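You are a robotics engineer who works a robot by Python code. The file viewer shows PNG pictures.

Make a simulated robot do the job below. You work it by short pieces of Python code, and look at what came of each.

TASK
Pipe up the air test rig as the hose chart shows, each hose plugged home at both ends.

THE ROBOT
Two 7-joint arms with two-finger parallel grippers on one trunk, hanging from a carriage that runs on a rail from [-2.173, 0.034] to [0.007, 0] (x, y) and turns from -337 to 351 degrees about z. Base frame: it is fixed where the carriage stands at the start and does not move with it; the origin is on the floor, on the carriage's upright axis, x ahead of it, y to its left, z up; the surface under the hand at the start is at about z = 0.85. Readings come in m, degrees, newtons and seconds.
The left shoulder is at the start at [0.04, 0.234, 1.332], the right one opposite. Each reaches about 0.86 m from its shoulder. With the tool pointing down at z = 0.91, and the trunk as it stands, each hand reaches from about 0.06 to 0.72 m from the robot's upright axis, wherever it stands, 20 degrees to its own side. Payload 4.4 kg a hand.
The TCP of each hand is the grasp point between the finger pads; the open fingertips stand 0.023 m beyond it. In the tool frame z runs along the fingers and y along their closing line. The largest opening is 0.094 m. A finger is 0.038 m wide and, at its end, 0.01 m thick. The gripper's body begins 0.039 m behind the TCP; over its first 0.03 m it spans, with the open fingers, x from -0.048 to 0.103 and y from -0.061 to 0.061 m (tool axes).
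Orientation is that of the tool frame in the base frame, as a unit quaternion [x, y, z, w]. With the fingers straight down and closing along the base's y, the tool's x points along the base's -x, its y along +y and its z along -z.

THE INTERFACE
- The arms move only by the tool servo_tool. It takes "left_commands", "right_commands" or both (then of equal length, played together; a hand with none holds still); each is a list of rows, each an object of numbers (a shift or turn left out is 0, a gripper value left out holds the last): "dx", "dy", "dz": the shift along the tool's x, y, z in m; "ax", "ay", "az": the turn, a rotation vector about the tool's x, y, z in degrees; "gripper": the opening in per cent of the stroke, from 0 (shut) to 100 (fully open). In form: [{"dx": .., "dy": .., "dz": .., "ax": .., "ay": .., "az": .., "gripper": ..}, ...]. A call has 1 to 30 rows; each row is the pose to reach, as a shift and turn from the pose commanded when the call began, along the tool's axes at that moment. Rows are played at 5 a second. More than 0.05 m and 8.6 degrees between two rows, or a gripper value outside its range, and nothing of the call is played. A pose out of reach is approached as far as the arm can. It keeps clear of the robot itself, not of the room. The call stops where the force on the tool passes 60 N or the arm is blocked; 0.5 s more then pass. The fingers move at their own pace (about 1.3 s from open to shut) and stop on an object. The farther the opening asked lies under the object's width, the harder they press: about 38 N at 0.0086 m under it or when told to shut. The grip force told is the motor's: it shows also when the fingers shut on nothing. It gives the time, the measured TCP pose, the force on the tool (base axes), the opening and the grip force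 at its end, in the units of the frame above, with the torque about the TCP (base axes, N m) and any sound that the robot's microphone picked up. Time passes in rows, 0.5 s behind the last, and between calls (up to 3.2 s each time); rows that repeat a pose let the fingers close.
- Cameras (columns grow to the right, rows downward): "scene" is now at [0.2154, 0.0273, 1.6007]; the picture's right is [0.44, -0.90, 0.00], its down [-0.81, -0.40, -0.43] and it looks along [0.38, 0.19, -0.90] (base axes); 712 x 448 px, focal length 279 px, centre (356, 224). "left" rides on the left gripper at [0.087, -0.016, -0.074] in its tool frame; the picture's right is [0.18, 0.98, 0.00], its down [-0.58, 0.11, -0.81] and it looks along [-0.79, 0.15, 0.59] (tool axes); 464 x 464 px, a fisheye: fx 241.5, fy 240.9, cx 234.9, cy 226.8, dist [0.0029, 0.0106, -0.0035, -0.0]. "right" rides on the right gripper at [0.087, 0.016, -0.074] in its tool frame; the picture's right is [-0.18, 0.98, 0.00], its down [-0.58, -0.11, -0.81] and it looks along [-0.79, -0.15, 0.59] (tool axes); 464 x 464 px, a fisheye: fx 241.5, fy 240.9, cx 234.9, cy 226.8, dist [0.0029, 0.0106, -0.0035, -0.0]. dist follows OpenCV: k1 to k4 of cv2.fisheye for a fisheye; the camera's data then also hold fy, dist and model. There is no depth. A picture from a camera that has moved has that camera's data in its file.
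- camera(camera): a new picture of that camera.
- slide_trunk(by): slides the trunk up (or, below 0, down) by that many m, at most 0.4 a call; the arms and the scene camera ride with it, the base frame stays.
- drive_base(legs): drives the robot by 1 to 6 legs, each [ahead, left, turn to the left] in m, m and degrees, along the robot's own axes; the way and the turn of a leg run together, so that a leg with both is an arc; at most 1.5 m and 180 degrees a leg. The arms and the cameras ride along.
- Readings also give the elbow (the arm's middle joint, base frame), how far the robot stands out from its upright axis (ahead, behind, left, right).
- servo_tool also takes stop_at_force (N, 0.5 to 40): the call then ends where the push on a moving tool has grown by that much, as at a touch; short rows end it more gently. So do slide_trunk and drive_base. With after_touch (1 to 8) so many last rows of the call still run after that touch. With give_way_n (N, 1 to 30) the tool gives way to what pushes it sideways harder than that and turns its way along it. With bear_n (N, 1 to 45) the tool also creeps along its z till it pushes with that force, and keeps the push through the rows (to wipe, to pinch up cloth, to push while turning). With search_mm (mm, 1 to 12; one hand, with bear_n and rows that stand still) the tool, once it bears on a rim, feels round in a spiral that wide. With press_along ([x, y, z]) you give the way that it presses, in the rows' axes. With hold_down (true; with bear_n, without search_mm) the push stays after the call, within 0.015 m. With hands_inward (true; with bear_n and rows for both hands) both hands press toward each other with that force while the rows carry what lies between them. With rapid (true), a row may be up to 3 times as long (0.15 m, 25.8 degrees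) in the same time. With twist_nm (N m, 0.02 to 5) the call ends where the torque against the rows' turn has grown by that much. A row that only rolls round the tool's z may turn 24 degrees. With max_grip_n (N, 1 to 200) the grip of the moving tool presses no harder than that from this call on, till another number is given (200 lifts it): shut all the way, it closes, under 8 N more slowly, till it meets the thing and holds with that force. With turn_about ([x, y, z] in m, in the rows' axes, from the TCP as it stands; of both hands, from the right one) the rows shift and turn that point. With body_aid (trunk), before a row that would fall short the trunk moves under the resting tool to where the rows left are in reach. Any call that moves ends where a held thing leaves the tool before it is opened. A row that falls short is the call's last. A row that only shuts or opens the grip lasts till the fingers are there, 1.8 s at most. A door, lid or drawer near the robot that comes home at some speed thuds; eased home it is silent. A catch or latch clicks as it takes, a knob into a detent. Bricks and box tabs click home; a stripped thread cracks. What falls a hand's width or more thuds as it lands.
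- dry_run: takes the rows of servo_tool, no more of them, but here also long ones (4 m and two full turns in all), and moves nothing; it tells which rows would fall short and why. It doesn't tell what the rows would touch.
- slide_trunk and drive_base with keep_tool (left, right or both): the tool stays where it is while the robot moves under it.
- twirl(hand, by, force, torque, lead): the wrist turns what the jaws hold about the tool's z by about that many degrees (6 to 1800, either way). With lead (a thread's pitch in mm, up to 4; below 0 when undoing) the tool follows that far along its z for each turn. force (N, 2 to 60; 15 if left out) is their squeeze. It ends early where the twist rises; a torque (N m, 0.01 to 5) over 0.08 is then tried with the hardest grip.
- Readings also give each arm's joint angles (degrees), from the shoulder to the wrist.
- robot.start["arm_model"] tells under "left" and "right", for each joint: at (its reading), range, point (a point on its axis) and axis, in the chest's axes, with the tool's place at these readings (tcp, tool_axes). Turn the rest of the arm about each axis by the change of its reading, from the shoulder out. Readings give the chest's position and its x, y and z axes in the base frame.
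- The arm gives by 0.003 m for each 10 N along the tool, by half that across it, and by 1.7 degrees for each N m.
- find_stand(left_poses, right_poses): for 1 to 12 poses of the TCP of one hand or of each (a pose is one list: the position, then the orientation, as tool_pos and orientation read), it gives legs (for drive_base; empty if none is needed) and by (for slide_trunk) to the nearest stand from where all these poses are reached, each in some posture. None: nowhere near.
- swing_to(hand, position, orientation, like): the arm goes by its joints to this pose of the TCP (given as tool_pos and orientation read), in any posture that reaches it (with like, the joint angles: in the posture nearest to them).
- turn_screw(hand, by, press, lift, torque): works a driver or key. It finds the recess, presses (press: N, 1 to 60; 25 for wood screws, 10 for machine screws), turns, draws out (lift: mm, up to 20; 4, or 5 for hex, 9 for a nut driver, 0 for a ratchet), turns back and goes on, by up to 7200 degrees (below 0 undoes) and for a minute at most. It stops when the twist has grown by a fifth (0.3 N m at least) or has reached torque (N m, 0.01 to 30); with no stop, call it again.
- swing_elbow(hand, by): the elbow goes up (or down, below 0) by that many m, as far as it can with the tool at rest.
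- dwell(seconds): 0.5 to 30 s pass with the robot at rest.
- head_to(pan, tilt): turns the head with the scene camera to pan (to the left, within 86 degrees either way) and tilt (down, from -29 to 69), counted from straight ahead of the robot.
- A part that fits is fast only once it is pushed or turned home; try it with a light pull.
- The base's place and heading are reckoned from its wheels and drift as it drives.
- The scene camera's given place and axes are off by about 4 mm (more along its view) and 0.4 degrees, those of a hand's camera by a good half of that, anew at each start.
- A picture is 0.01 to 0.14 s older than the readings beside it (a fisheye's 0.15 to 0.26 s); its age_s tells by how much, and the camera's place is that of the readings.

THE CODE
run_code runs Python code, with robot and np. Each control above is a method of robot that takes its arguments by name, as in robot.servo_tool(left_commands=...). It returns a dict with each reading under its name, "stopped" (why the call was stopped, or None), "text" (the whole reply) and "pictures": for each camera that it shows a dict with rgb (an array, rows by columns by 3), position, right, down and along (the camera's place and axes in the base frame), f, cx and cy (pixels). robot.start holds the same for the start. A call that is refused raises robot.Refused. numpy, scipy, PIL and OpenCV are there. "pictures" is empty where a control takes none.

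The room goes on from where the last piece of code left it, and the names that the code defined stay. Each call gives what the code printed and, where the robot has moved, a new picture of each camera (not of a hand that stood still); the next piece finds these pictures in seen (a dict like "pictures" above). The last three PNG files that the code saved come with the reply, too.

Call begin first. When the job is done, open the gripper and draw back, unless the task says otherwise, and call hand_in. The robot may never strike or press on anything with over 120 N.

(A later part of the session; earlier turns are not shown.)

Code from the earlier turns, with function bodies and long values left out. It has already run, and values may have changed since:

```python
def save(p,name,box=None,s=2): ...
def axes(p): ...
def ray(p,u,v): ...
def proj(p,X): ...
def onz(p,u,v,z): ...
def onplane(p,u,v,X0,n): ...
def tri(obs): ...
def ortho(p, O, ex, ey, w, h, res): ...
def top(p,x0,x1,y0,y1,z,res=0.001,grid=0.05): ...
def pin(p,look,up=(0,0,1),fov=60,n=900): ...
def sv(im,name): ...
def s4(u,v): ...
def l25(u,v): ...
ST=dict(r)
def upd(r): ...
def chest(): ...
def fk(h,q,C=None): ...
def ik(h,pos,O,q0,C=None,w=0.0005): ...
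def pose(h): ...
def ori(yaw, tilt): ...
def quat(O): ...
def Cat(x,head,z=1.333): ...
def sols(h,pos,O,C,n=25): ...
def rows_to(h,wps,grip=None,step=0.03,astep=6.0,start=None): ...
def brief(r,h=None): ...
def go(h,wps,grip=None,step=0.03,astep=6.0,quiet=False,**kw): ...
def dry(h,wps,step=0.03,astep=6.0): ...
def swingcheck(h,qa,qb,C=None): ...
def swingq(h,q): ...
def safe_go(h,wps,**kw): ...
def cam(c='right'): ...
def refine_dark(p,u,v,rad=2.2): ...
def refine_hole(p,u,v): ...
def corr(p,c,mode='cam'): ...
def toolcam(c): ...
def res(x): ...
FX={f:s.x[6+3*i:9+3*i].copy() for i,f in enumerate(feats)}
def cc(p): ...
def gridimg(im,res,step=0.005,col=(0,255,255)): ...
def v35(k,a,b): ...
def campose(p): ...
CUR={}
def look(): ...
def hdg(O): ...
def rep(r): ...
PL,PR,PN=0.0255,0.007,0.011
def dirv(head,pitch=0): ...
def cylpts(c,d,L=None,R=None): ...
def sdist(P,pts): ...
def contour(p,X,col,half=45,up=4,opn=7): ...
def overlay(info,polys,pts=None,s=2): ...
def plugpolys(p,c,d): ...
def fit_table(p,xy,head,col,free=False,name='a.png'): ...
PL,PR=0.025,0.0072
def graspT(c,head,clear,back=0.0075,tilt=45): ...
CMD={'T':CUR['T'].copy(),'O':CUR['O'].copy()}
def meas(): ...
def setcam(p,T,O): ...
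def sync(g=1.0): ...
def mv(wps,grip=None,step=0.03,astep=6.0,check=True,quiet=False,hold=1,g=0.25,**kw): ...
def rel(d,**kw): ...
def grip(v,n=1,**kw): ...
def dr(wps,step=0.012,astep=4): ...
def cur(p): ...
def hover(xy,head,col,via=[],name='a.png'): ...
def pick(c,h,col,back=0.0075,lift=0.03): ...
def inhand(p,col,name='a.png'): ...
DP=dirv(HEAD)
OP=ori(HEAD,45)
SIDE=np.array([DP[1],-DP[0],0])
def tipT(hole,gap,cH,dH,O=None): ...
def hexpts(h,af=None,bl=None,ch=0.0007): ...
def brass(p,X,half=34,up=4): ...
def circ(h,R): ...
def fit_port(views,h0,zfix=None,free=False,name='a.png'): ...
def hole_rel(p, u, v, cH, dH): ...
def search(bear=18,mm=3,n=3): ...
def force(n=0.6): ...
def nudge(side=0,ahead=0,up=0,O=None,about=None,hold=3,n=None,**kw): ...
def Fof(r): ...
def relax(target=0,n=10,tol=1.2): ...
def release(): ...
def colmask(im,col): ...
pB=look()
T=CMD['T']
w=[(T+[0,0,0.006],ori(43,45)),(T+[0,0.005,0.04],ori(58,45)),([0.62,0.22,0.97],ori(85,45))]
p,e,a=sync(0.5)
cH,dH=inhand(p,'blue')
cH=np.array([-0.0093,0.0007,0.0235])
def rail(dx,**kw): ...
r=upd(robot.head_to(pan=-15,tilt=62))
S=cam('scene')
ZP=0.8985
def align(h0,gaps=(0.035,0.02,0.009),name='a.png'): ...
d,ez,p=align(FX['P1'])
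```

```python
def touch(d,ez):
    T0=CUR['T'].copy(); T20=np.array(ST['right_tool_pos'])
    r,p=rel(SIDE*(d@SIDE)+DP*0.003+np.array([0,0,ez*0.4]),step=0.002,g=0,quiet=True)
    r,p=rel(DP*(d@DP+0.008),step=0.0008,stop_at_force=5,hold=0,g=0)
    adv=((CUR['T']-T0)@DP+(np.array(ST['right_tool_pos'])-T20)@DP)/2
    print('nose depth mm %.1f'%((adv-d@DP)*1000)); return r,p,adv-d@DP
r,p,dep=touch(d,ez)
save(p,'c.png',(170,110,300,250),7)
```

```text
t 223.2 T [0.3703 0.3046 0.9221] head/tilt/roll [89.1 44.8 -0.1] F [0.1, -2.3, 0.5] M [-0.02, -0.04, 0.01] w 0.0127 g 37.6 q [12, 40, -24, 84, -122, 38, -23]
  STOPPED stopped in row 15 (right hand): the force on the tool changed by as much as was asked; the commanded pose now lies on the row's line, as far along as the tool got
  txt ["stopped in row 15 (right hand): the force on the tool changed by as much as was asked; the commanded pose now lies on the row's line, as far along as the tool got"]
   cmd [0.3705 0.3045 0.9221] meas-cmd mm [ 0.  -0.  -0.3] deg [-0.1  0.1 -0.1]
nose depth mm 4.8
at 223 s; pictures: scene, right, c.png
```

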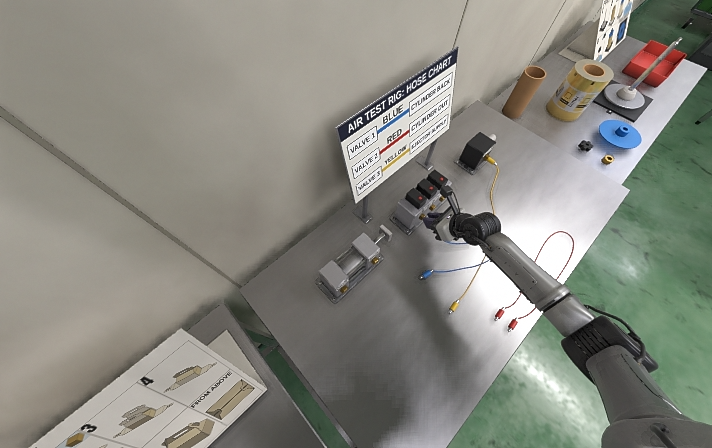

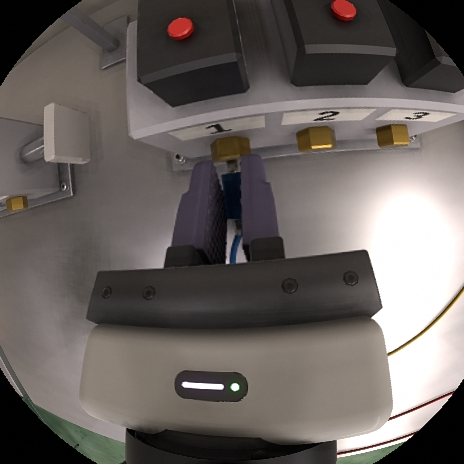

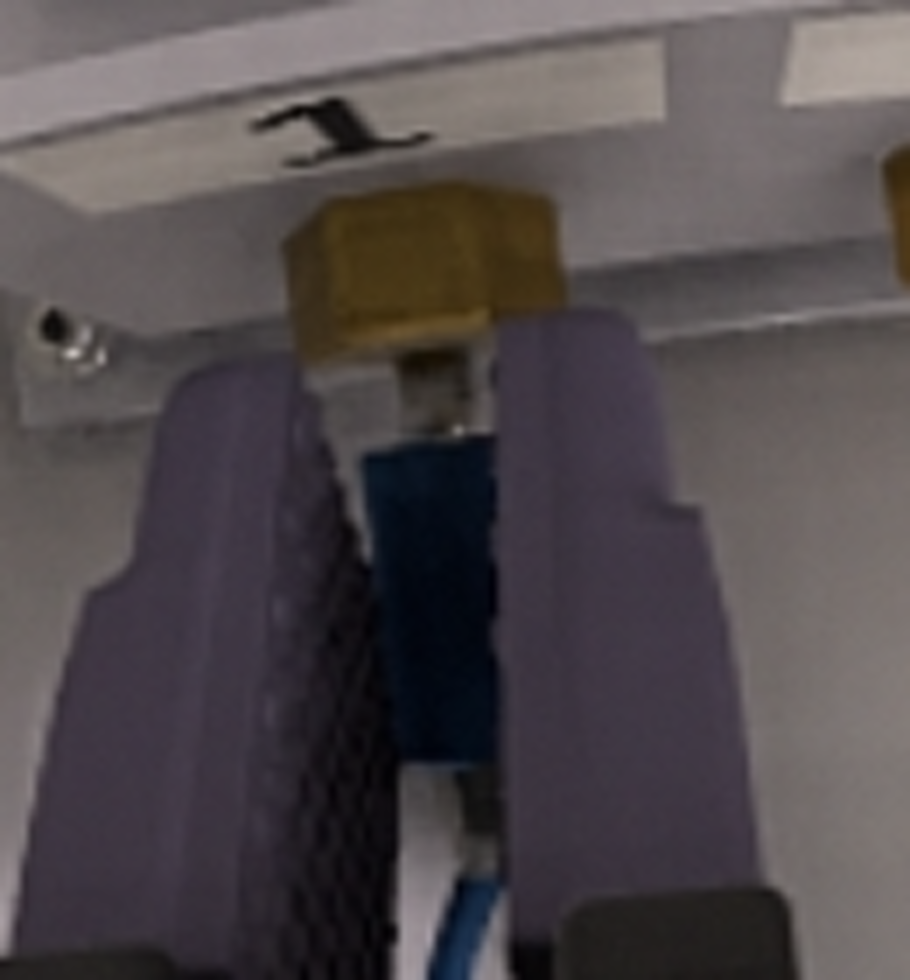

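```python
def push_home(nmax=16,fmax=27):
    F,r=force(); snapped=False
    for i in range(nmax):
        r,p=nudge(ahead=1.5,side=np.clip(F[0]*0.25,-0.8,0.8),up=np.clip(F[2]*0.25,-0.8,0.8)); F=Fof(r)
        if 'snap' in r['text']: snapped=True
        if (snapped and F[1]<-16) or F[1]<-fmax: break
    print('snapped',snapped); return snapped,p
ok,p=push_home()
save(p,'c.png',(170,110,300,250),7)
```

```text
F side,ahead,up [ 0.1 -2.4 -1.2] M [-0.12, 0.01, 0.0] tip [0.3711 0.3373 0.8991] T2 [0.3708, 0.3044, 0.9216] htr [89.1 44.7 -0.1] w 0.0127 []
F side,ahead,up [-0.5 -5.8  0.9] M [-0.09, 0.01, 0.03] tip [0.3712 0.3374 0.899 ] T2 [0.3708, 0.3045, 0.9215] htr [89.1 44.7 -0.2] w 0.0127 []
F side,ahead,up [-0.8 -5.9  1. ] M [-0.13, 0.01, 0.03] tip [0.3727 0.339  0.8992] T2 [0.3717, 0.3059, 0.924] htr [89.1 44.7 -0.2] w 0.0127 []
F side,ahead,up [-0.9 -7.2 -0.7] M [-0.16, -0.01, 0.0] tip [0.3717 0.3381 0.8985] T2 [0.3717, 0.3062, 0.9241] htr [89.1 44.5 -0.2] w 0.0127 []
F side,ahead,up [ -1.7 -10.3   2.3] M [-0.14, 0.05, 0.06] tip [0.3721 0.3389 0.8991] T2 [0.3726, 0.3069, 0.923] htr [89.1 44.5 -0.2] w 0.0127 []
F side,ahead,up [ -0.4 -11.4   0.5] M [-0.22, 0.03, 0.0] tip [0.3713 0.3401 0.899 ] T2 [0.3725, 0.3071, 0.9231] htr [89.1 44.3 -0.2] w 0.0127 []
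F side,ahead,up [ -0.  -12.6   2.4] M [-0.21, 0.01, -0.02] tip [0.3712 0.3405 0.899 ] T2 [0.3699, 0.3078, 0.9226] htr [89.  44.3 -0.1] w 0.0127 []
F side,ahead,up [ -3.  -14.    2.2] M [-0.26, 0.09, 0.09] tip [0.3714 0.3401 0.8989] T2 [0.3701, 0.3083, 0.9227] htr [89.3 44.1 -0.3] w 0.0127 []
F side,ahead,up [ -0.5 -15.8   0.6] M [-0.33, 0.0, 0.03] tip [0.3716 0.341  0.8978] T2 [0.3709, 0.3087, 0.922] htr [89.2 43.9 -0. ] w 0.0127 []
F side,ahead,up [  0.7 -11.8  -1. ] M [-0.3, -0.03, -0.01] tip [0.3721 0.3441 0.8988] T2 [0.3711, 0.3114, 0.9224] htr [89.  44.  -0.1] w 0.0127 ['heard: snap']
F side,ahead,up [ -0.8 -14.8   0.2] M [-0.37, 0.04, 0.0] tip [0.3707 0.3433 0.8977] T2 [0.3712, 0.3116, 0.9225] htr [89.1 43.9 -0.2] w 0.0127 []
F side,ahead,up [  0.8 -16.9   0.5] M [-0.39, 0.0, 0.03] tip [0.3719 0.3441 0.8998] T2 [0.3711, 0.3117, 0.9226] htr [89.1 43.7 -0.1] w 0.0127 []
snapped True
at 238 s; pictures: scene, right, c.png
```

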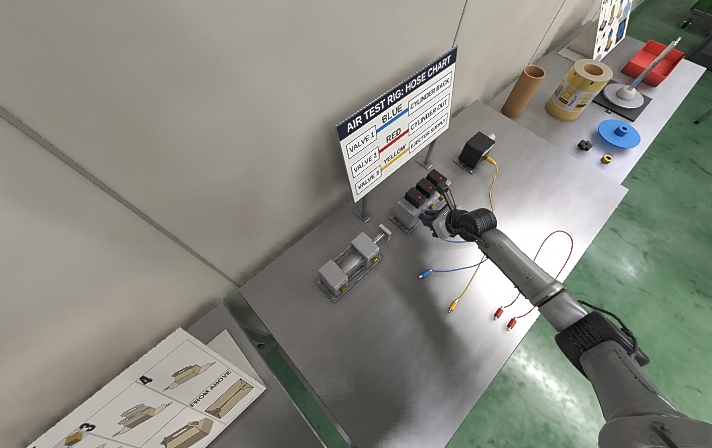

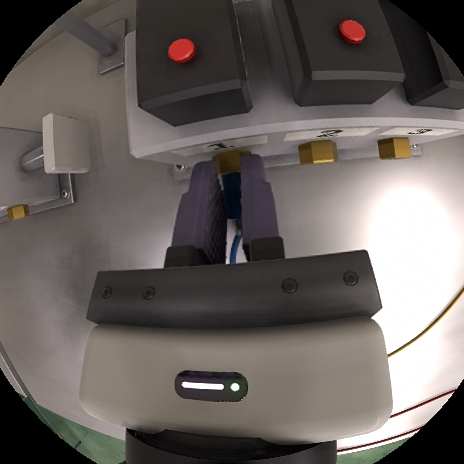

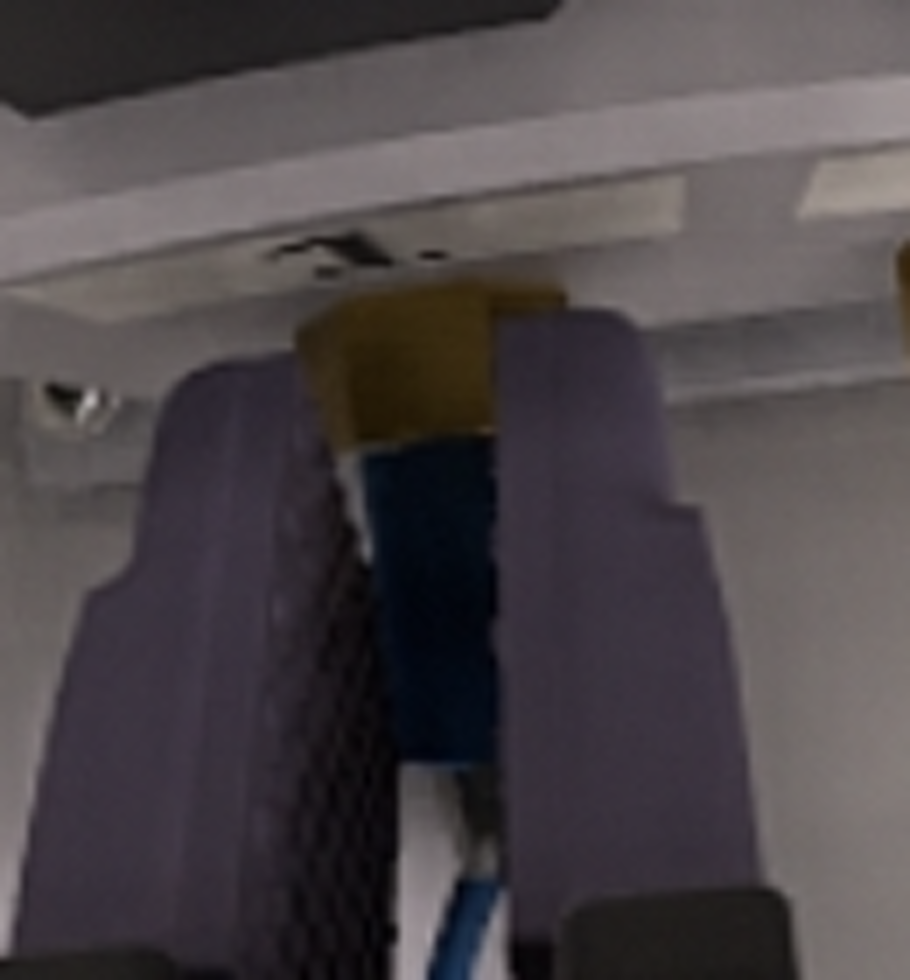

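```python
r,p=relax(3,n=9)
save(p,'a.png',(170,110,300,250),5)
r,p=release()
save(p,'c.png',(140,40,330,250),5)
r,p=mv(([0.36,0.12,1.0],ori(130,35)))
S=cam('scene'); sv(top(S,0.1,0.8,-0.05,0.4,0.853,0.0006),'b.png')
```

```text
F side,ahead,up [  0.7 -13.2  -0.5] M [-0.41, -0.03, -0.04] tip [0.3715 0.3444 0.8981] T2 [0.3711, 0.3117, 0.9225] htr [89.  43.8 -0.1] w 0.0127 []
F side,ahead,up [ 1.8 -9.1 -2.2] M [-0.34, -0.09, -0.05] tip [0.3715 0.343  0.8993] T2 [0.371, 0.3116, 0.9224] htr [89.  44.  -0.1] w 0.0127 []
F side,ahead,up [ 0.  -2.5 -2. ] M [-0.18, 0.0, 0.0] tip [0.3713 0.3439 0.8993] T2 [0.3711, 0.3113, 0.9222] htr [89.1 44.6 -0.1] w 0.0127 []
F side,ahead,up [ 3.4  0.2 -4.5] M [-0.22, -0.11, -0.09] tip [0.3722 0.3434 0.9004] T2 [0.3709, 0.3113, 0.9222] htr [88.9 44.6  0.1] w 0.0127 []
F side,ahead,up [ 1.4  2.3 -4.3] M [-0.14, -0.07, -0.01] tip [0.3716 0.3443 0.8995] T2 [0.371, 0.3112, 0.9221] htr [89.2 44.8 -0.1] w 0.0127 []
F side,ahead,up [-0.3  2.3  2. ] M [0.03, 0.02, 0.06] tip [0.3723 0.3437 0.8982] T2 [0.3711, 0.311, 0.9219] htr [89.2 45.1 -0.2] w 0.0127 []
F side,ahead,up [ 1.2  4.8 -0.3] M [0.08, -0.04, -0.06] tip [0.3723 0.3436 0.8982] T2 [0.371, 0.311, 0.922] htr [89.1 45.1 -0.1] w 0.0127 []
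F side,ahead,up [0.1 1.8 2.5] M [0.07, 0.06, -0.03] tip [0.3724 0.3436 0.8982] T2 [0.3711, 0.311, 0.9219] htr [89.1 45.1 -0.1] w 0.0127 []
F side,ahead,up [-0.3  3.3  0.6] M [0.11, -0.03, -0.01] tip [0.3723 0.3436 0.8982] T2 [0.3711, 0.311, 0.922] htr [89.2 45.  -0.1] w 0.0127 []
F side,ahead,up [-0.1  0.8  0.4] M [0.01, 0.0, -0.01] tip [0.3716 0.344  0.8997] T2 [0.3711, 0.311, 0.922] htr [89.1 44.9 -0.1] w 0.0127 []
t 251.8 T [0.3698 0.311  0.9236] head/tilt/roll [89.1 45.  -0.1] F [0.4, 0.6, 0.0] M [0.01, 0.01, 0.03] w 0.0297 g 0.1 q [13, 39, -25, 83, -122, 39, -23]
  txt ['left_mean force: [0.11, -0.11, 0.08]', 'right_mean force: [-0.2, 0.2, -0.08]']
t 254.7 T [0.372  0.2653 0.9602] head/tilt/roll [89. 45.  0.] F [-0.3, -0.3, -0.5] M [0.02, -0.02, 0.01] w 0.0297 g 0.0 q [6, 47, -21, 94, -122, 40, -18]
   cmd [0.371  0.2661 0.9591] meas-cmd mm [ 0.8 -1.   1.2] deg [ 0.  -0.1 -0.1]
t 256.8 T [0.36   0.1206 0.9977] head/tilt/roll [130.1  35.3  -0. ] F [0.3, 0.1, 0.4] M [0.03, 0.01, 0.0] w 0.0297 g 0.0 q [-9, 71, -18, 101, -80, 52, -70]
   cmd [0.3601 0.1202 0.9995] meas-cmd mm [ 0.4  0.6 -2. ] deg [0.2 0.2 0.1]
at 257 s; pictures: scene, right, left, a.png, c.png, b.png
```

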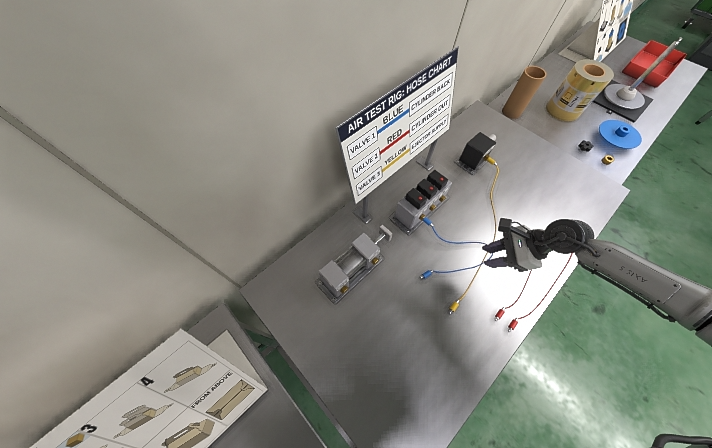

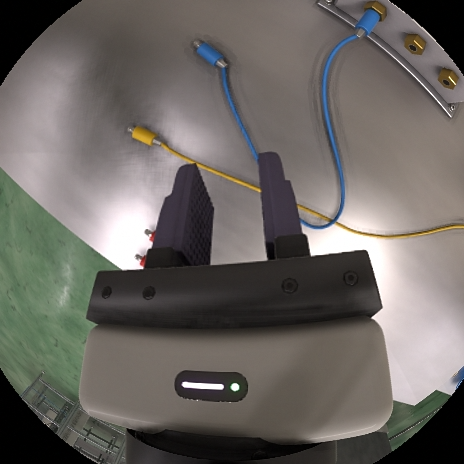

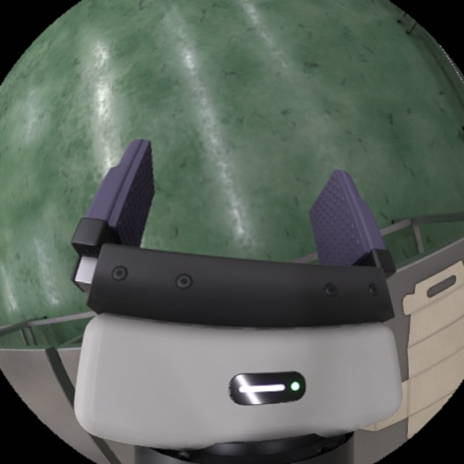

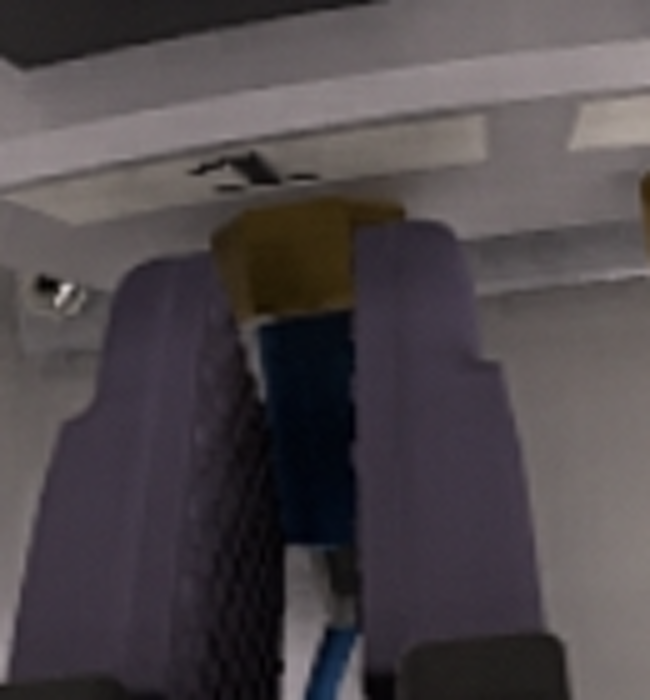

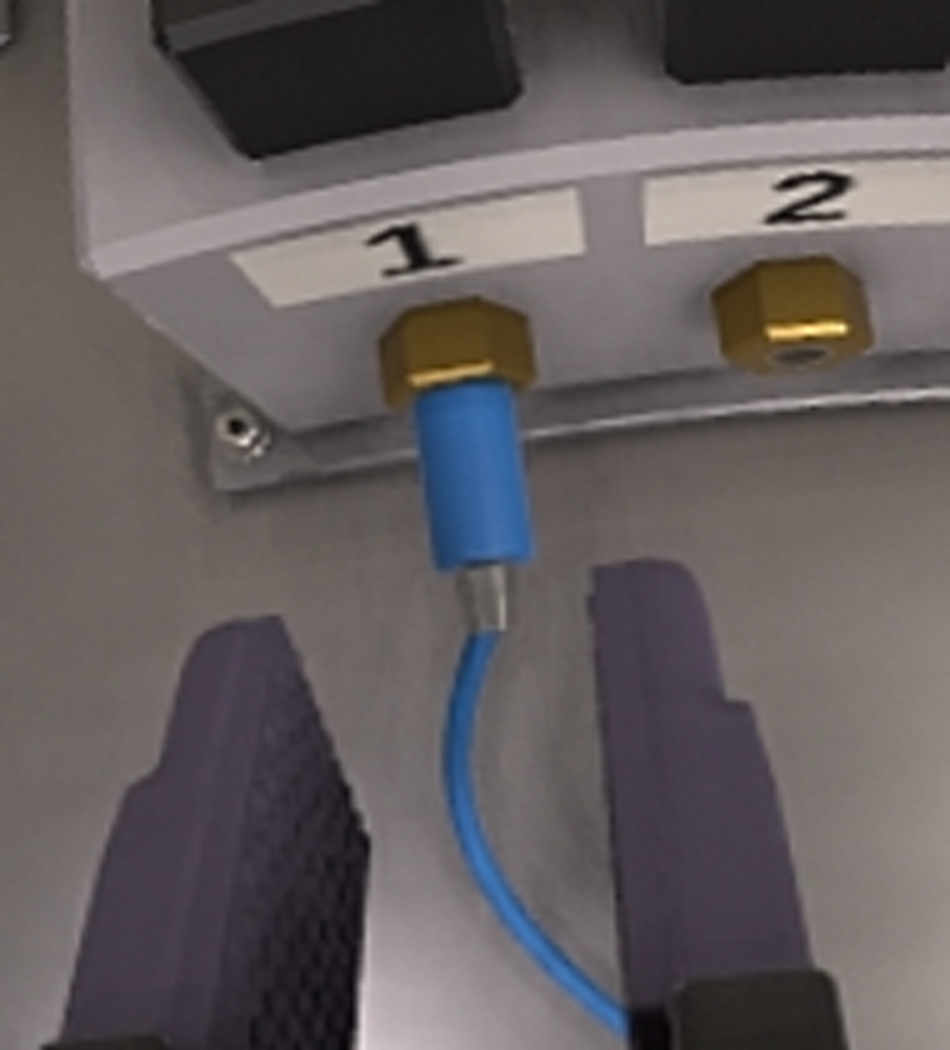

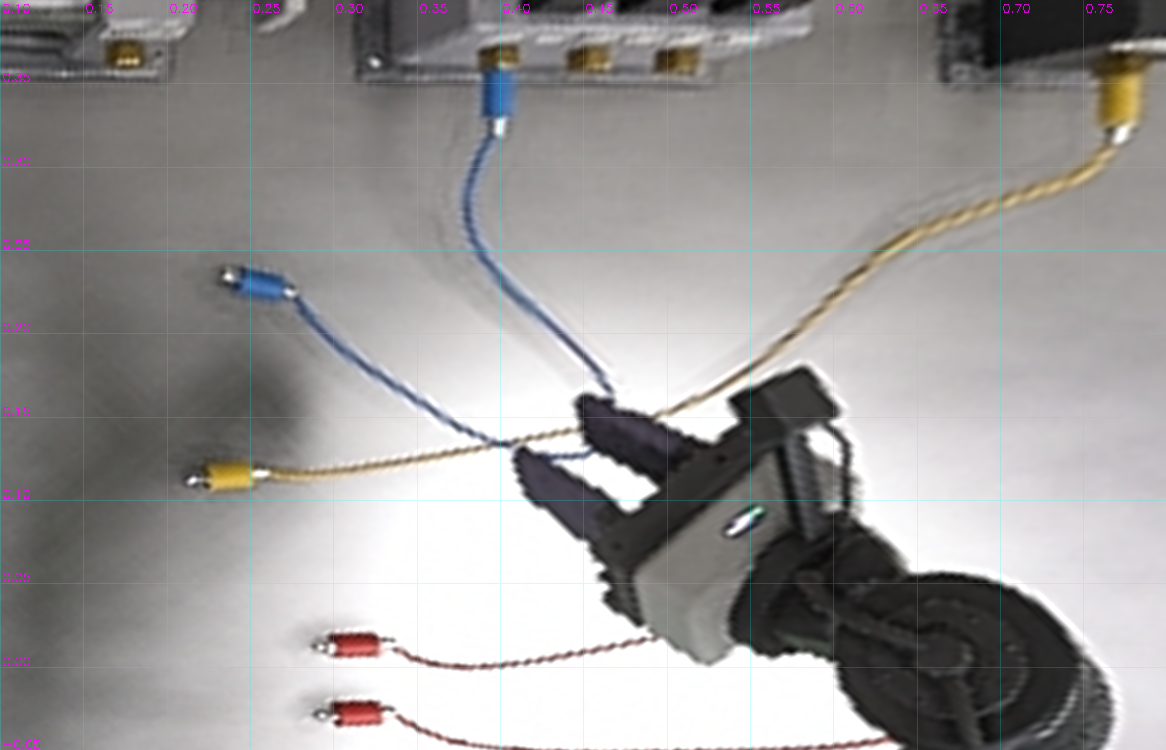

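```python
c,h=fit_table(cur(p),[0.252,0.218],168,'blue',False,None)
c,h=hover(c[:2],h,'blue',name='b.png')
print(ST['right_elbow'])
r=upd(robot.dwell(seconds=1.0)); print(r['right_gripper_width'])
p0,p=pick(c,h,'blue',back=0.008)
cH,dH=inhand(p0,'blue',None)
cH,dH=inhand(p,'blue')
```

```text
plug blue [0.2539 0.216  0.8573] head 166.9 [] med res 0.34
t 258.9 T [0.2642 0.216  0.9145] head/tilt/roll [166.9  44.9  -0.1] F [0.2, -0.2, 0.2] M [-0.01, 0.01, -0.02] w 0.0316 g 0.1 q [17, 45, -36, 82, -86, 78, -99]
   cmd [0.264  0.2145 0.9147] meas-cmd mm [0. 2. 0.] deg [-0.2 -0.1  0. ]
plug blue [0.2538 0.2163 0.8573] head 166.3 [] med res 0.32
[0.2917, -0.1083, 1.1338]
0.0316
plug blue [0.2535 0.2165 0.8573] head 167.4 [] med res 0.48
t 264.1 T [0.2638 0.2136 0.8791] head/tilt/roll [167.3  45.   -0.1] F [-0.6, -0.1, 1.5] M [0.02, 0.0, 0.02] w 0.0316 g 0.1 q [17, 42, -37, 75, -86, 77, -104]
  STOPPED stopped in row 8 (right hand): the force on the tool changed by as much as was asked; the commanded pose now lies on the row's line, as far along as the tool got
  txt ["stopped in row 8 (right hand): the force on the tool changed by as much as was asked; the commanded pose now lies on the row's line, as far along as the tool got"]
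   cmd [0.2641 0.2142 0.879 ] meas-cmd mm [ 0.2 -1.2  0. ] deg [-0.1  0.  -0.1]
lowest corner z 0.8493454916056887
plug blue [0.2542 0.2179 0.8573] head 167.7 [] med res 0.40
plug in tool before closing [-0.0084  0.0016  0.0234]
t 266.2 T [0.2638 0.2137 0.8791] head/tilt/roll [167.3  45.   -0.1] F [-0.4, -0.5, -0.4] M [-0.03, -0.02, -0.01] w 0.0132 g 38.1 q [17, 42, -37, 75, -86, 77, -104]
  txt ['left_mean force: [0.09, -0.07, -0.2]', 'right_mean force: [-0.15, 0.13, 0.25]']
t 267.8 T [0.2662 0.2134 0.9111] head/tilt/roll [167.3  44.9  -0.2] F [0.4, 0.2, -0.1] M [0.0, 0.06, -0.01] w 0.0132 g 37.6 q [17, 45, -36, 81, -85, 78, -100]
   cmd [0.2645 0.2141 0.91  ] meas-cmd mm [ 1.4 -0.3  1.1] deg [-0.1 -0.  -0.1]
in hand: along,side mm,yaw [0.25 0.08 2.85] centre [-0.0089  0.0001  0.0239]
in hand: along,side mm,yaw [0.23 0.01 4.07] centre [-0.0089  0.      0.0239]
at 268 s; pictures: scene, right, b.png, a.png
```

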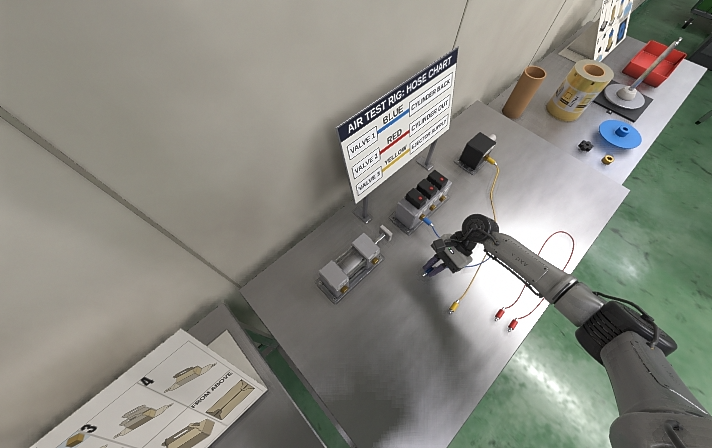

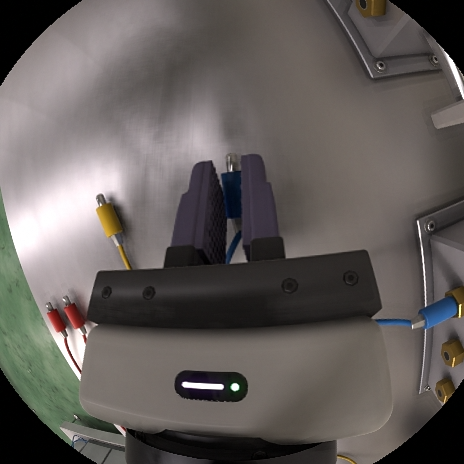

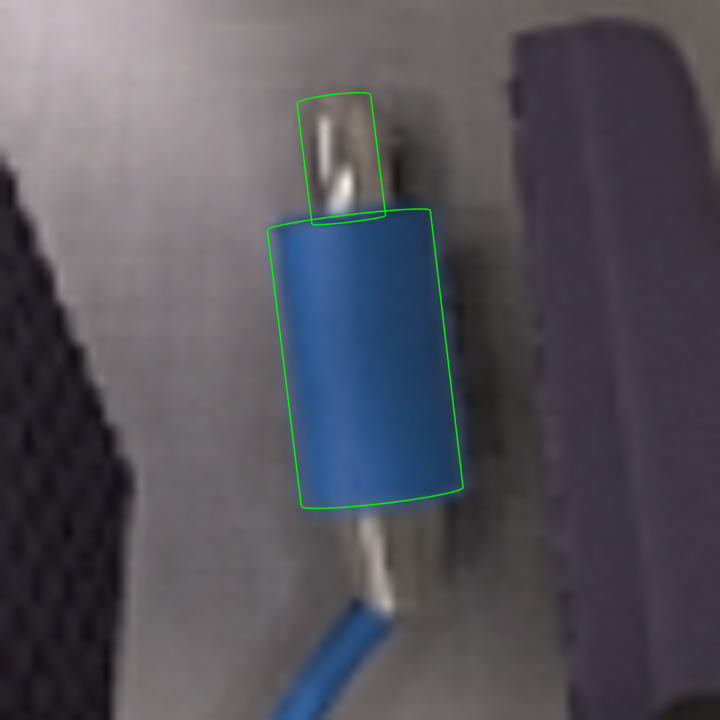

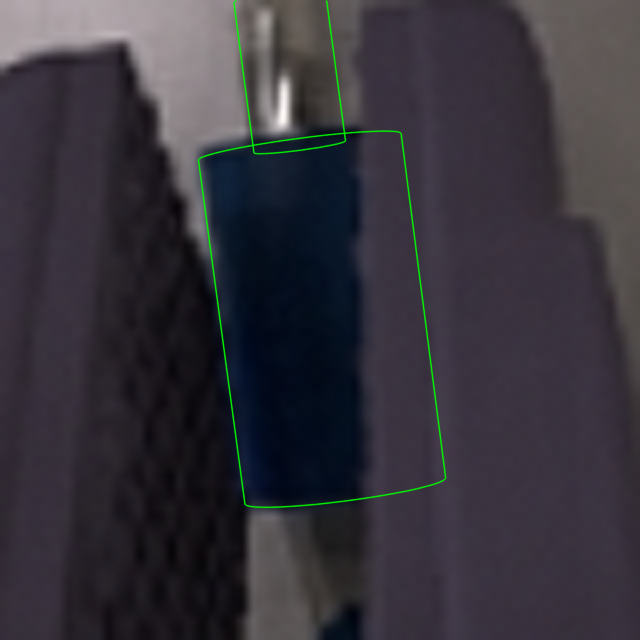

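```python
r,p=mv([([0.29,0.21,0.96],ori(135,45)),([0.33,0.21,0.96],OP)],step=0.012,astep=4)
r,p=rail(-0.17)
C1=p
r,p=mv(([0.16,0.24,0.925],OP),step=0.01,g=0.4); C2=p
save(C1,'a.png',(60,0,420,280),3.5); save(C2,'b.png',(60,0,420,280),3.5)
```

```text
t 272.3 T [0.3277 0.2074 0.9603] head/tilt/roll [89.1 45.2  0. ] F [0.5, -0.6, -0.6] M [0.01, -0.01, 0.02] w 0.0133 g 38.1 q [-8, 50, -15, 106, -128, 37, -11]
   cmd [0.3296 0.2093 0.9602] meas-cmd mm [-1.6 -2.7  0.9] deg [ 0.3 -0.  -0. ]
base [-0.3729, 0.0094, 60.9] None
t 274.2 T [0.1597 0.209  0.961 ] head/tilt/roll [89.2 45.3 -0.1] F [-0.3, 0.7, 0.2] M [-0.03, -0.02, -0.01] w 0.0133 g 38.5 q [-8, 50, -15, 106, -128, 37, -11]
t 276.3 T [0.1622 0.2387 0.9258] head/tilt/roll [89.1 45.3  0. ] F [0.1, -0.2, -0.6] M [-0.01, 0.01, 0.01] w 0.0133 g 38.3 q [-2, 45, -20, 98, -128, 36, -15]
   cmd [0.161  0.2396 0.9252] meas-cmd mm [ 2.4 -0.9  0.5] deg [ 0.3 -0.  -0. ]
at 276 s; pictures: scene, right, left, a.png, b.png
```

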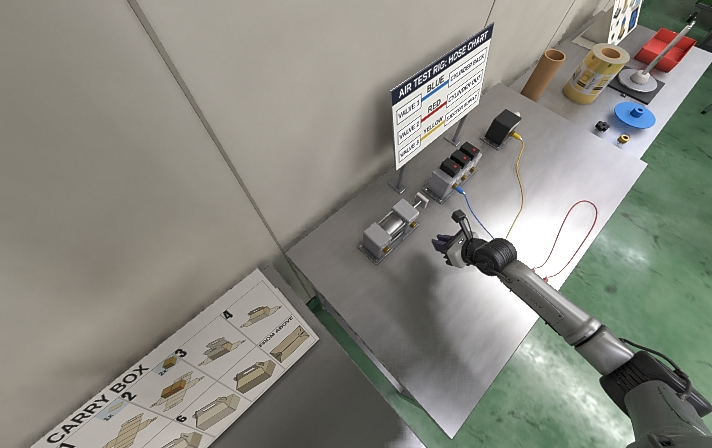

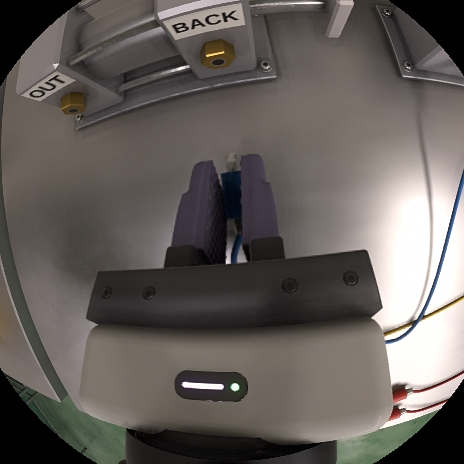

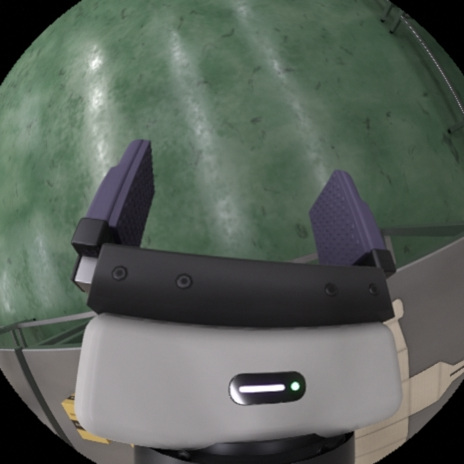

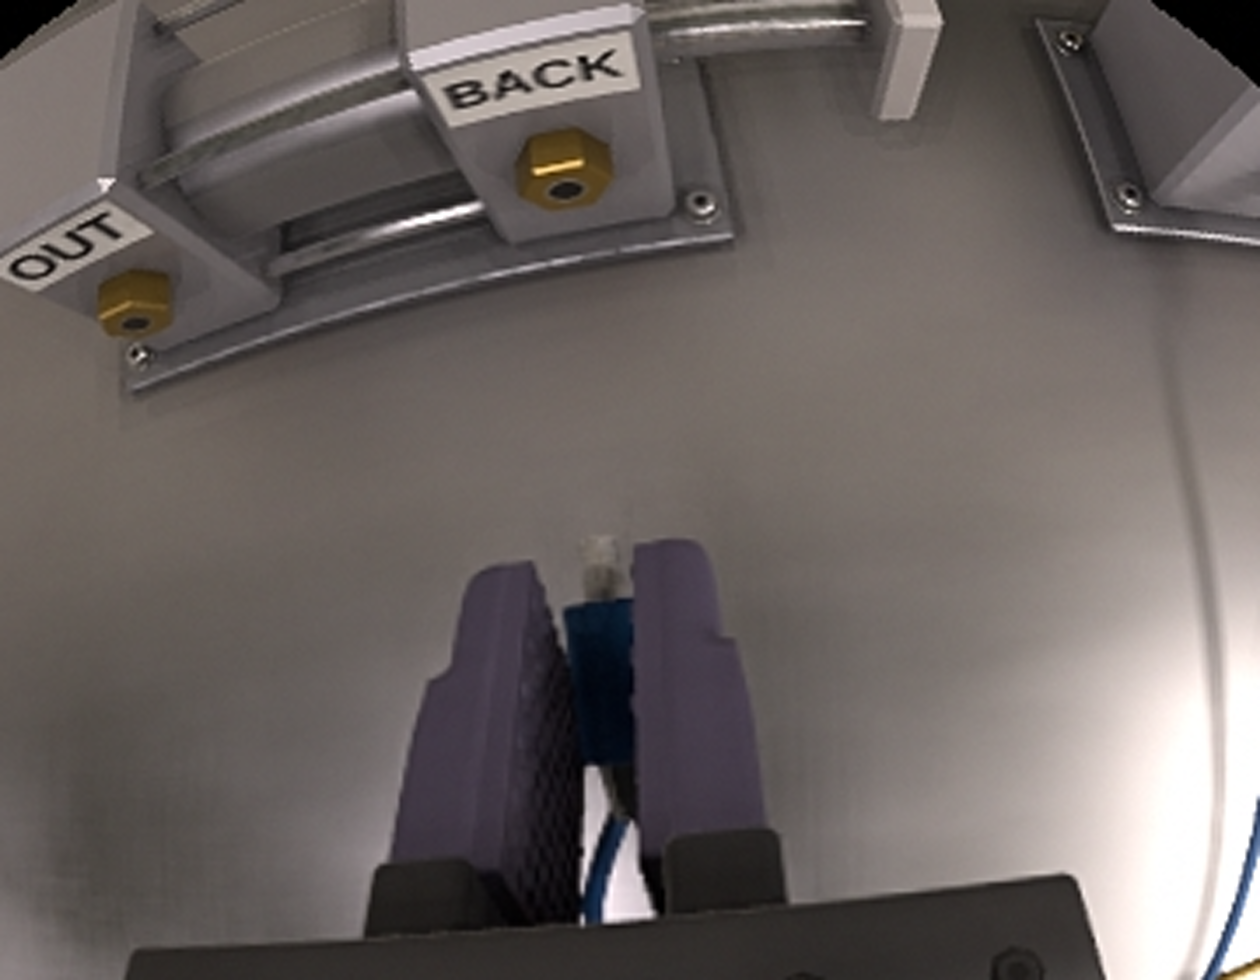

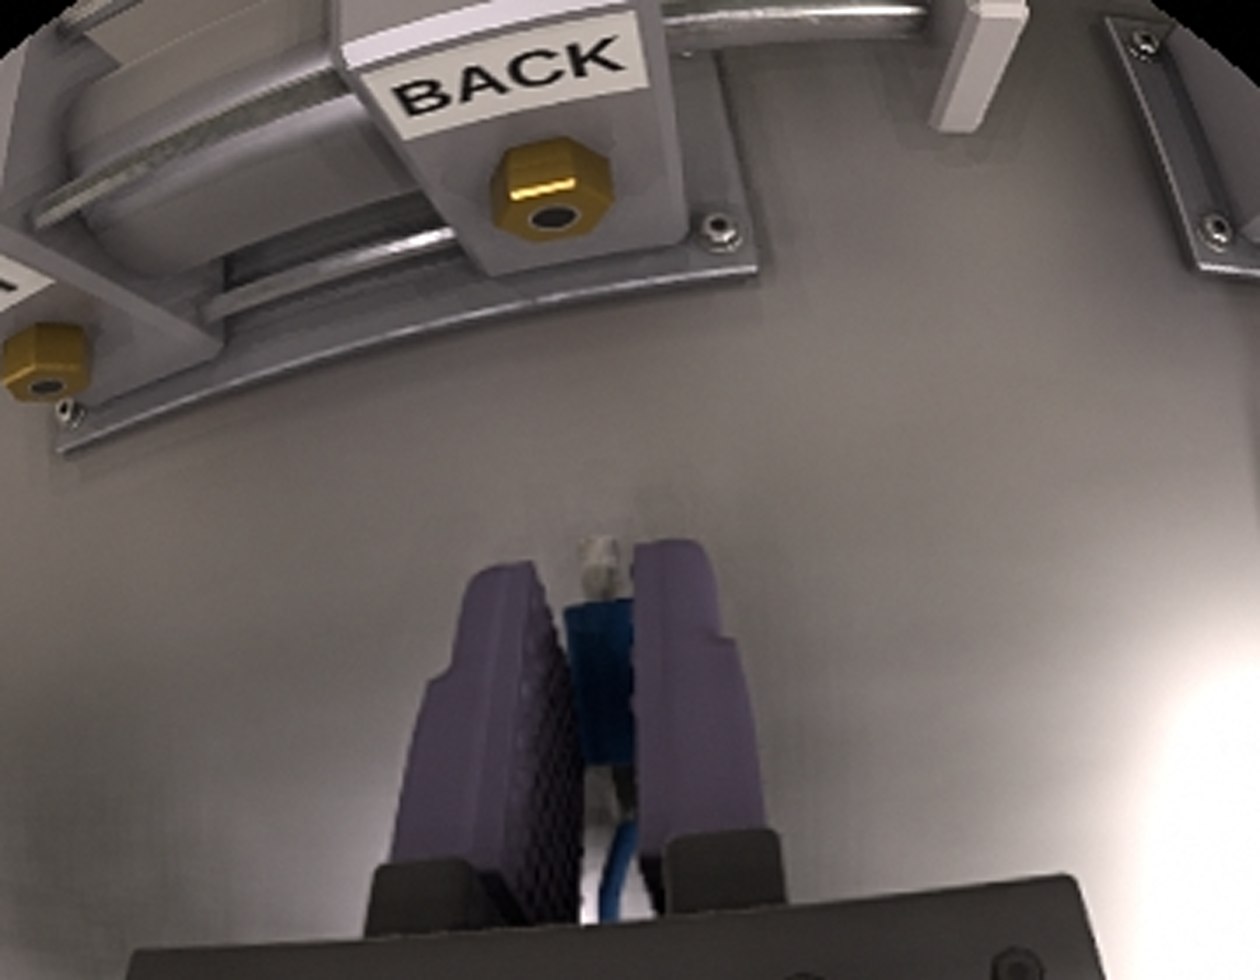

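```python
def o35(p,a,b): return (p,60+(a+.5)/3.5-.5,(b+.5)/3.5-.5)
for p_,uv in [(C1,(566,190)),(C2,(552,217)),(C1,(135,323)),(C2,(47,387))]: print(onz(*o35(p_,*uv),0.898))
for p_,uv in [(C1,(701,201)),(C2,(718,226)),(C1,(138,354)),(C2,(66,409)),(C1,(1130,194)),(C2,(1217,228))]: print('screw',onz(*o35(p_,*uv),0.8575))
hB=onz(*o35(C2,552,217),0.898)
r,p=mv(([0.20,0.26,0.925],OP),step=0.01,g=0.4); C3=p
r,p=mv(([0.125,0.26,0.925],OP),step=0.01,g=0.4); C4=p
fit_port([C1,C2,C3,C4],hB,name='b.png')
FX['OUT']=onz(*o35(C2,47,387),0.898); FX['BACK']=hB
d,ez,p=align(hB)
save(p,'c.png',(150,70,330,250),5)
```

```text
[0.1599 0.3367 0.898 ]
[0.1629 0.3376 0.898 ]
[0.0402 0.3392 0.898 ]
[0.0432 0.3397 0.898 ]
screw [0.1923 0.3513 0.8575]
screw [0.1954 0.352  0.8575]
screw [0.0098 0.3539 0.8575]
screw [0.0119 0.355  0.8575]
screw [0.3222 0.3485 0.8575]
screw [0.3262 0.349  0.8575]
t 278.0 T [0.1979 0.2605 0.9234] head/tilt/roll [89.2 44.9  0.1] F [-0.3, -0.2, 0.4] M [-0.03, -0.01, 0.01] w 0.0133 g 37.7 q [5, 45, -22, 90, -121, 36, -22]
   cmd [0.1993 0.2603 0.9247] meas-cmd mm [-1.7  0.8 -0.9] deg [-0.1 -0.1  0.1]
t 280.1 T [0.1251 0.2594 0.9251] head/tilt/roll [89.2 44.9  0. ] F [0.3, 0.6, 0.3] M [0.04, 0.01, -0.02] w 0.0133 g 37.8 q [-2, 40, -20, 101, -136, 40, -10]
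   cmd [0.1252 0.2596 0.9252] meas-cmd mm [ 0.6 -1.   0.4] deg [-0.   0.   0.2]
port [0.1612 0.3387 0.8961] [] med res 0.47
port [0.1617 0.3372 0.898 ] [] med res 0.39
  hole from tip: side -2.9 ahead 34.9, z err -0.2 htr [89.3 44.9 -0. ] q [   3.   42.  -22.   94. -129.   38.  -16.]
port [0.1615 0.3361 0.898 ] [] med res 0.62
  hole from tip: side 1.0 ahead 20.7, z err 1.6 htr [89.3 44.9 -0. ] q [   5.   40.  -22.   93. -130.   39.  -15.]
port [0.1604 0.3371 0.898 ] [] med res 0.70
  hole from tip: side 0.4 ahead 9.0, z err -0.3 htr [89.3 44.9 -0. ] q [   7.   39.  -23.   92. -130.   39.  -15.]
port [0.1611 0.3377 0.8964] [] med res 0.85
at 284 s; pictures: scene, right, b.png, a.png, c.png
```

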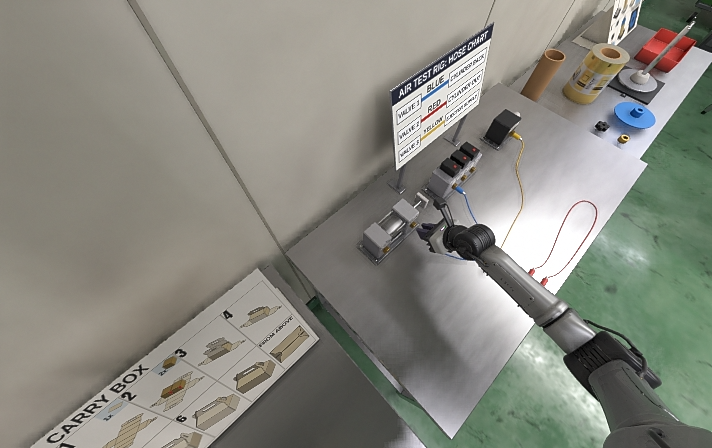

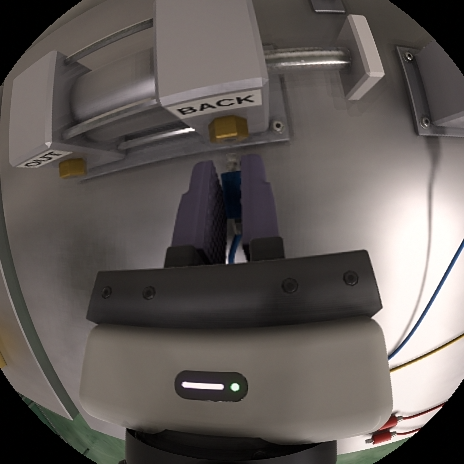

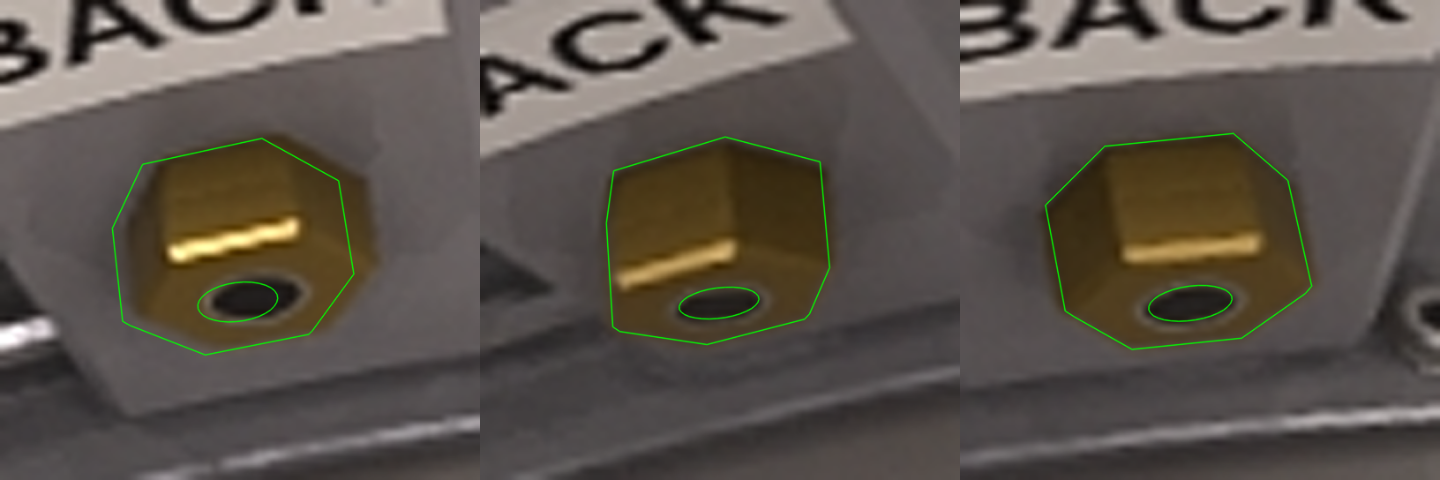

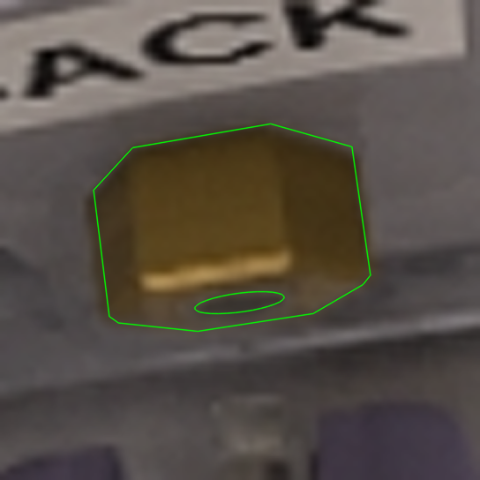

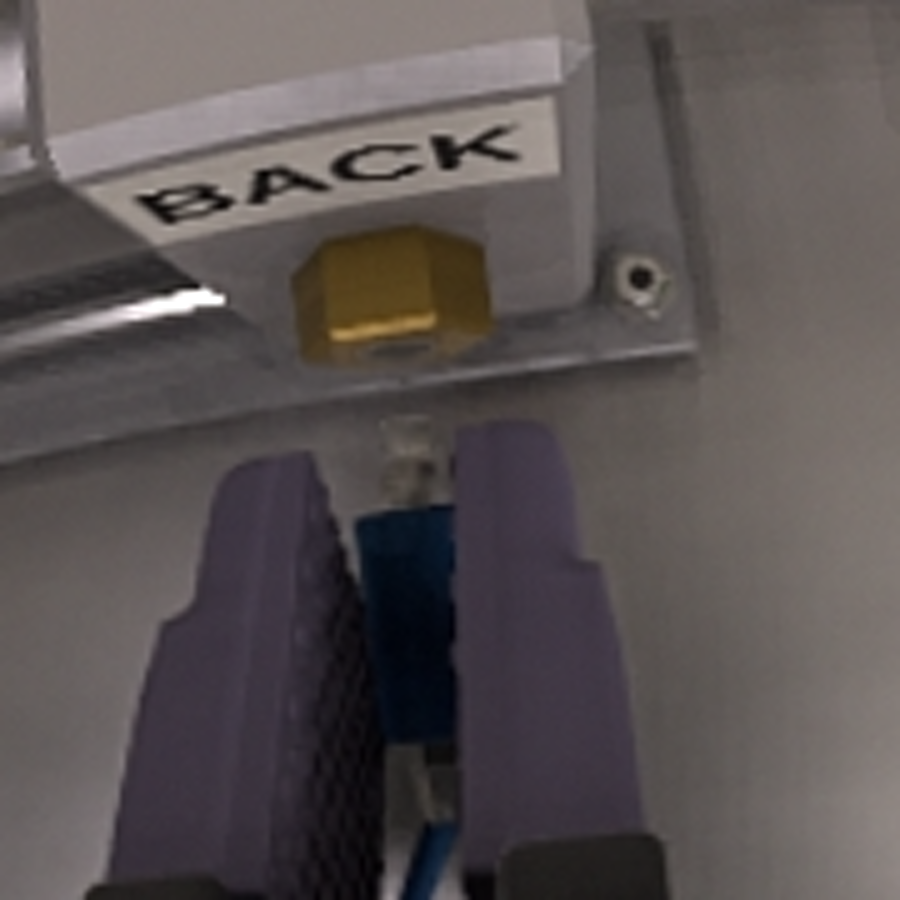

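```python
r,p,dep=touch(d,ez)
save(p,'b.png',(170,110,300,250),5)
if dep>0.0025:
    ok,p=push_home()
save(p,'c.png',(170,110,300,250),5)
```

```text
t 288.1 T [0.1616 0.3054 0.9216] head/tilt/roll [89.3 45.   0.1] F [-0.7, -0.1, 0.2] M [-0.03, -0.03, 0.01] w 0.0133 g 38.3 q [8, 38, -24, 90, -131, 40, -16]
  STOPPED stopped in row 14 (right hand): the force on the tool changed by as much as was asked; the commanded pose now lies on the row's line, as far along as the tool got
  txt ["stopped in row 14 (right hand): the force on the tool changed by as much as was asked; the commanded pose now lies on the row's line, as far along as the tool got"]
   cmd [0.1618 0.3058 0.9224] meas-cmd mm [ 0.  -0.  -0.4] deg [-0.  -0.   0.2]
nose depth mm 2.7
F side,ahead,up [-1.2 -1.4  0.5] M [-0.01, 0.02, 0.06] tip [0.1621 0.3395 0.8984] T2 [0.1623, 0.3063, 0.9226] htr [89.4 44.9 -0. ] w 0.0133 []
F side,ahead,up [-1.  -5.8  1.2] M [-0.05, 0.05, 0.09] tip [0.1617 0.3407 0.8982] T2 [0.1623, 0.3065, 0.9226] htr [89.2 44.7 -0. ] w 0.0133 []
F side,ahead,up [-0.3 -5.4 -0.7] M [-0.16, -0.02, 0.01] tip [0.1616 0.342  0.8985] T2 [0.1617, 0.3089, 0.9218] htr [89.2 44.5  0.1] w 0.0133 []
F side,ahead,up [ 0.4 -7.1  1.4] M [-0.11, -0.02, 0.02] tip [0.161  0.3432 0.8989] T2 [0.1617, 0.3093, 0.9217] htr [89.3 44.5  0.1] w 0.0133 []
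F side,ahead,up [-0.8 -9.2  0.6] M [-0.18, 0.02, 0.05] tip [0.1622 0.3422 0.8986] T2 [0.161, 0.3099, 0.9228] htr [89.3 44.3  0. ] w 0.0133 []
F side,ahead,up [ -1.8 -11.4   1.1] M [-0.23, 0.05, 0.07] tip [0.1615 0.3418 0.8976] T2 [0.1612, 0.3093, 0.9224] htr [89.3 44.2 -0. ] w 0.0133 []
F side,ahead,up [  0.2 -13.4  -0.3] M [-0.31, -0.01, 0.03] tip [0.1609 0.3435 0.8988] T2 [0.1611, 0.3095, 0.9225] htr [89.2 44.   0.1] w 0.0133 []
F side,ahead,up [  0.4 -14.8   0.1] M [-0.3, 0.01, 0.01] tip [0.1623 0.3428 0.8987] T2 [0.1612, 0.3108, 0.9209] htr [89.1 43.7  0.1] w 0.0133 []
F side,ahead,up [ -0.1 -11.8  -0.7] M [-0.26, 0.04, 0.01] tip [0.16   0.3464 0.8989] T2 [0.1618, 0.3135, 0.9222] htr [89.3 44.   0. ] w 0.0133 ['heard: snap']
F side,ahead,up [ -0.6 -12.5   0.2] M [-0.26, 0.04, 0.02] tip [0.1618 0.3485 0.8989] T2 [0.1607, 0.3155, 0.923] htr [89.3 43.9  0. ] w 0.0133 []
F side,ahead,up [  0.5 -13.4  -0.2] M [-0.27, 0.01, 0.01] tip [0.1617 0.3485 0.8989] T2 [0.1607, 0.3155, 0.923] htr [89.2 43.9  0.1] w 0.0133 []
F side,ahead,up [ -1.  -17.5   1.8] M [-0.33, 0.04, 0.01] tip [0.1613 0.3477 0.8982] T2 [0.1606, 0.3156, 0.923] htr [89.2 43.7  0.1] w 0.0131 []
snapped True
at 302 s; pictures: scene, right, left, b.png, c.png
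```

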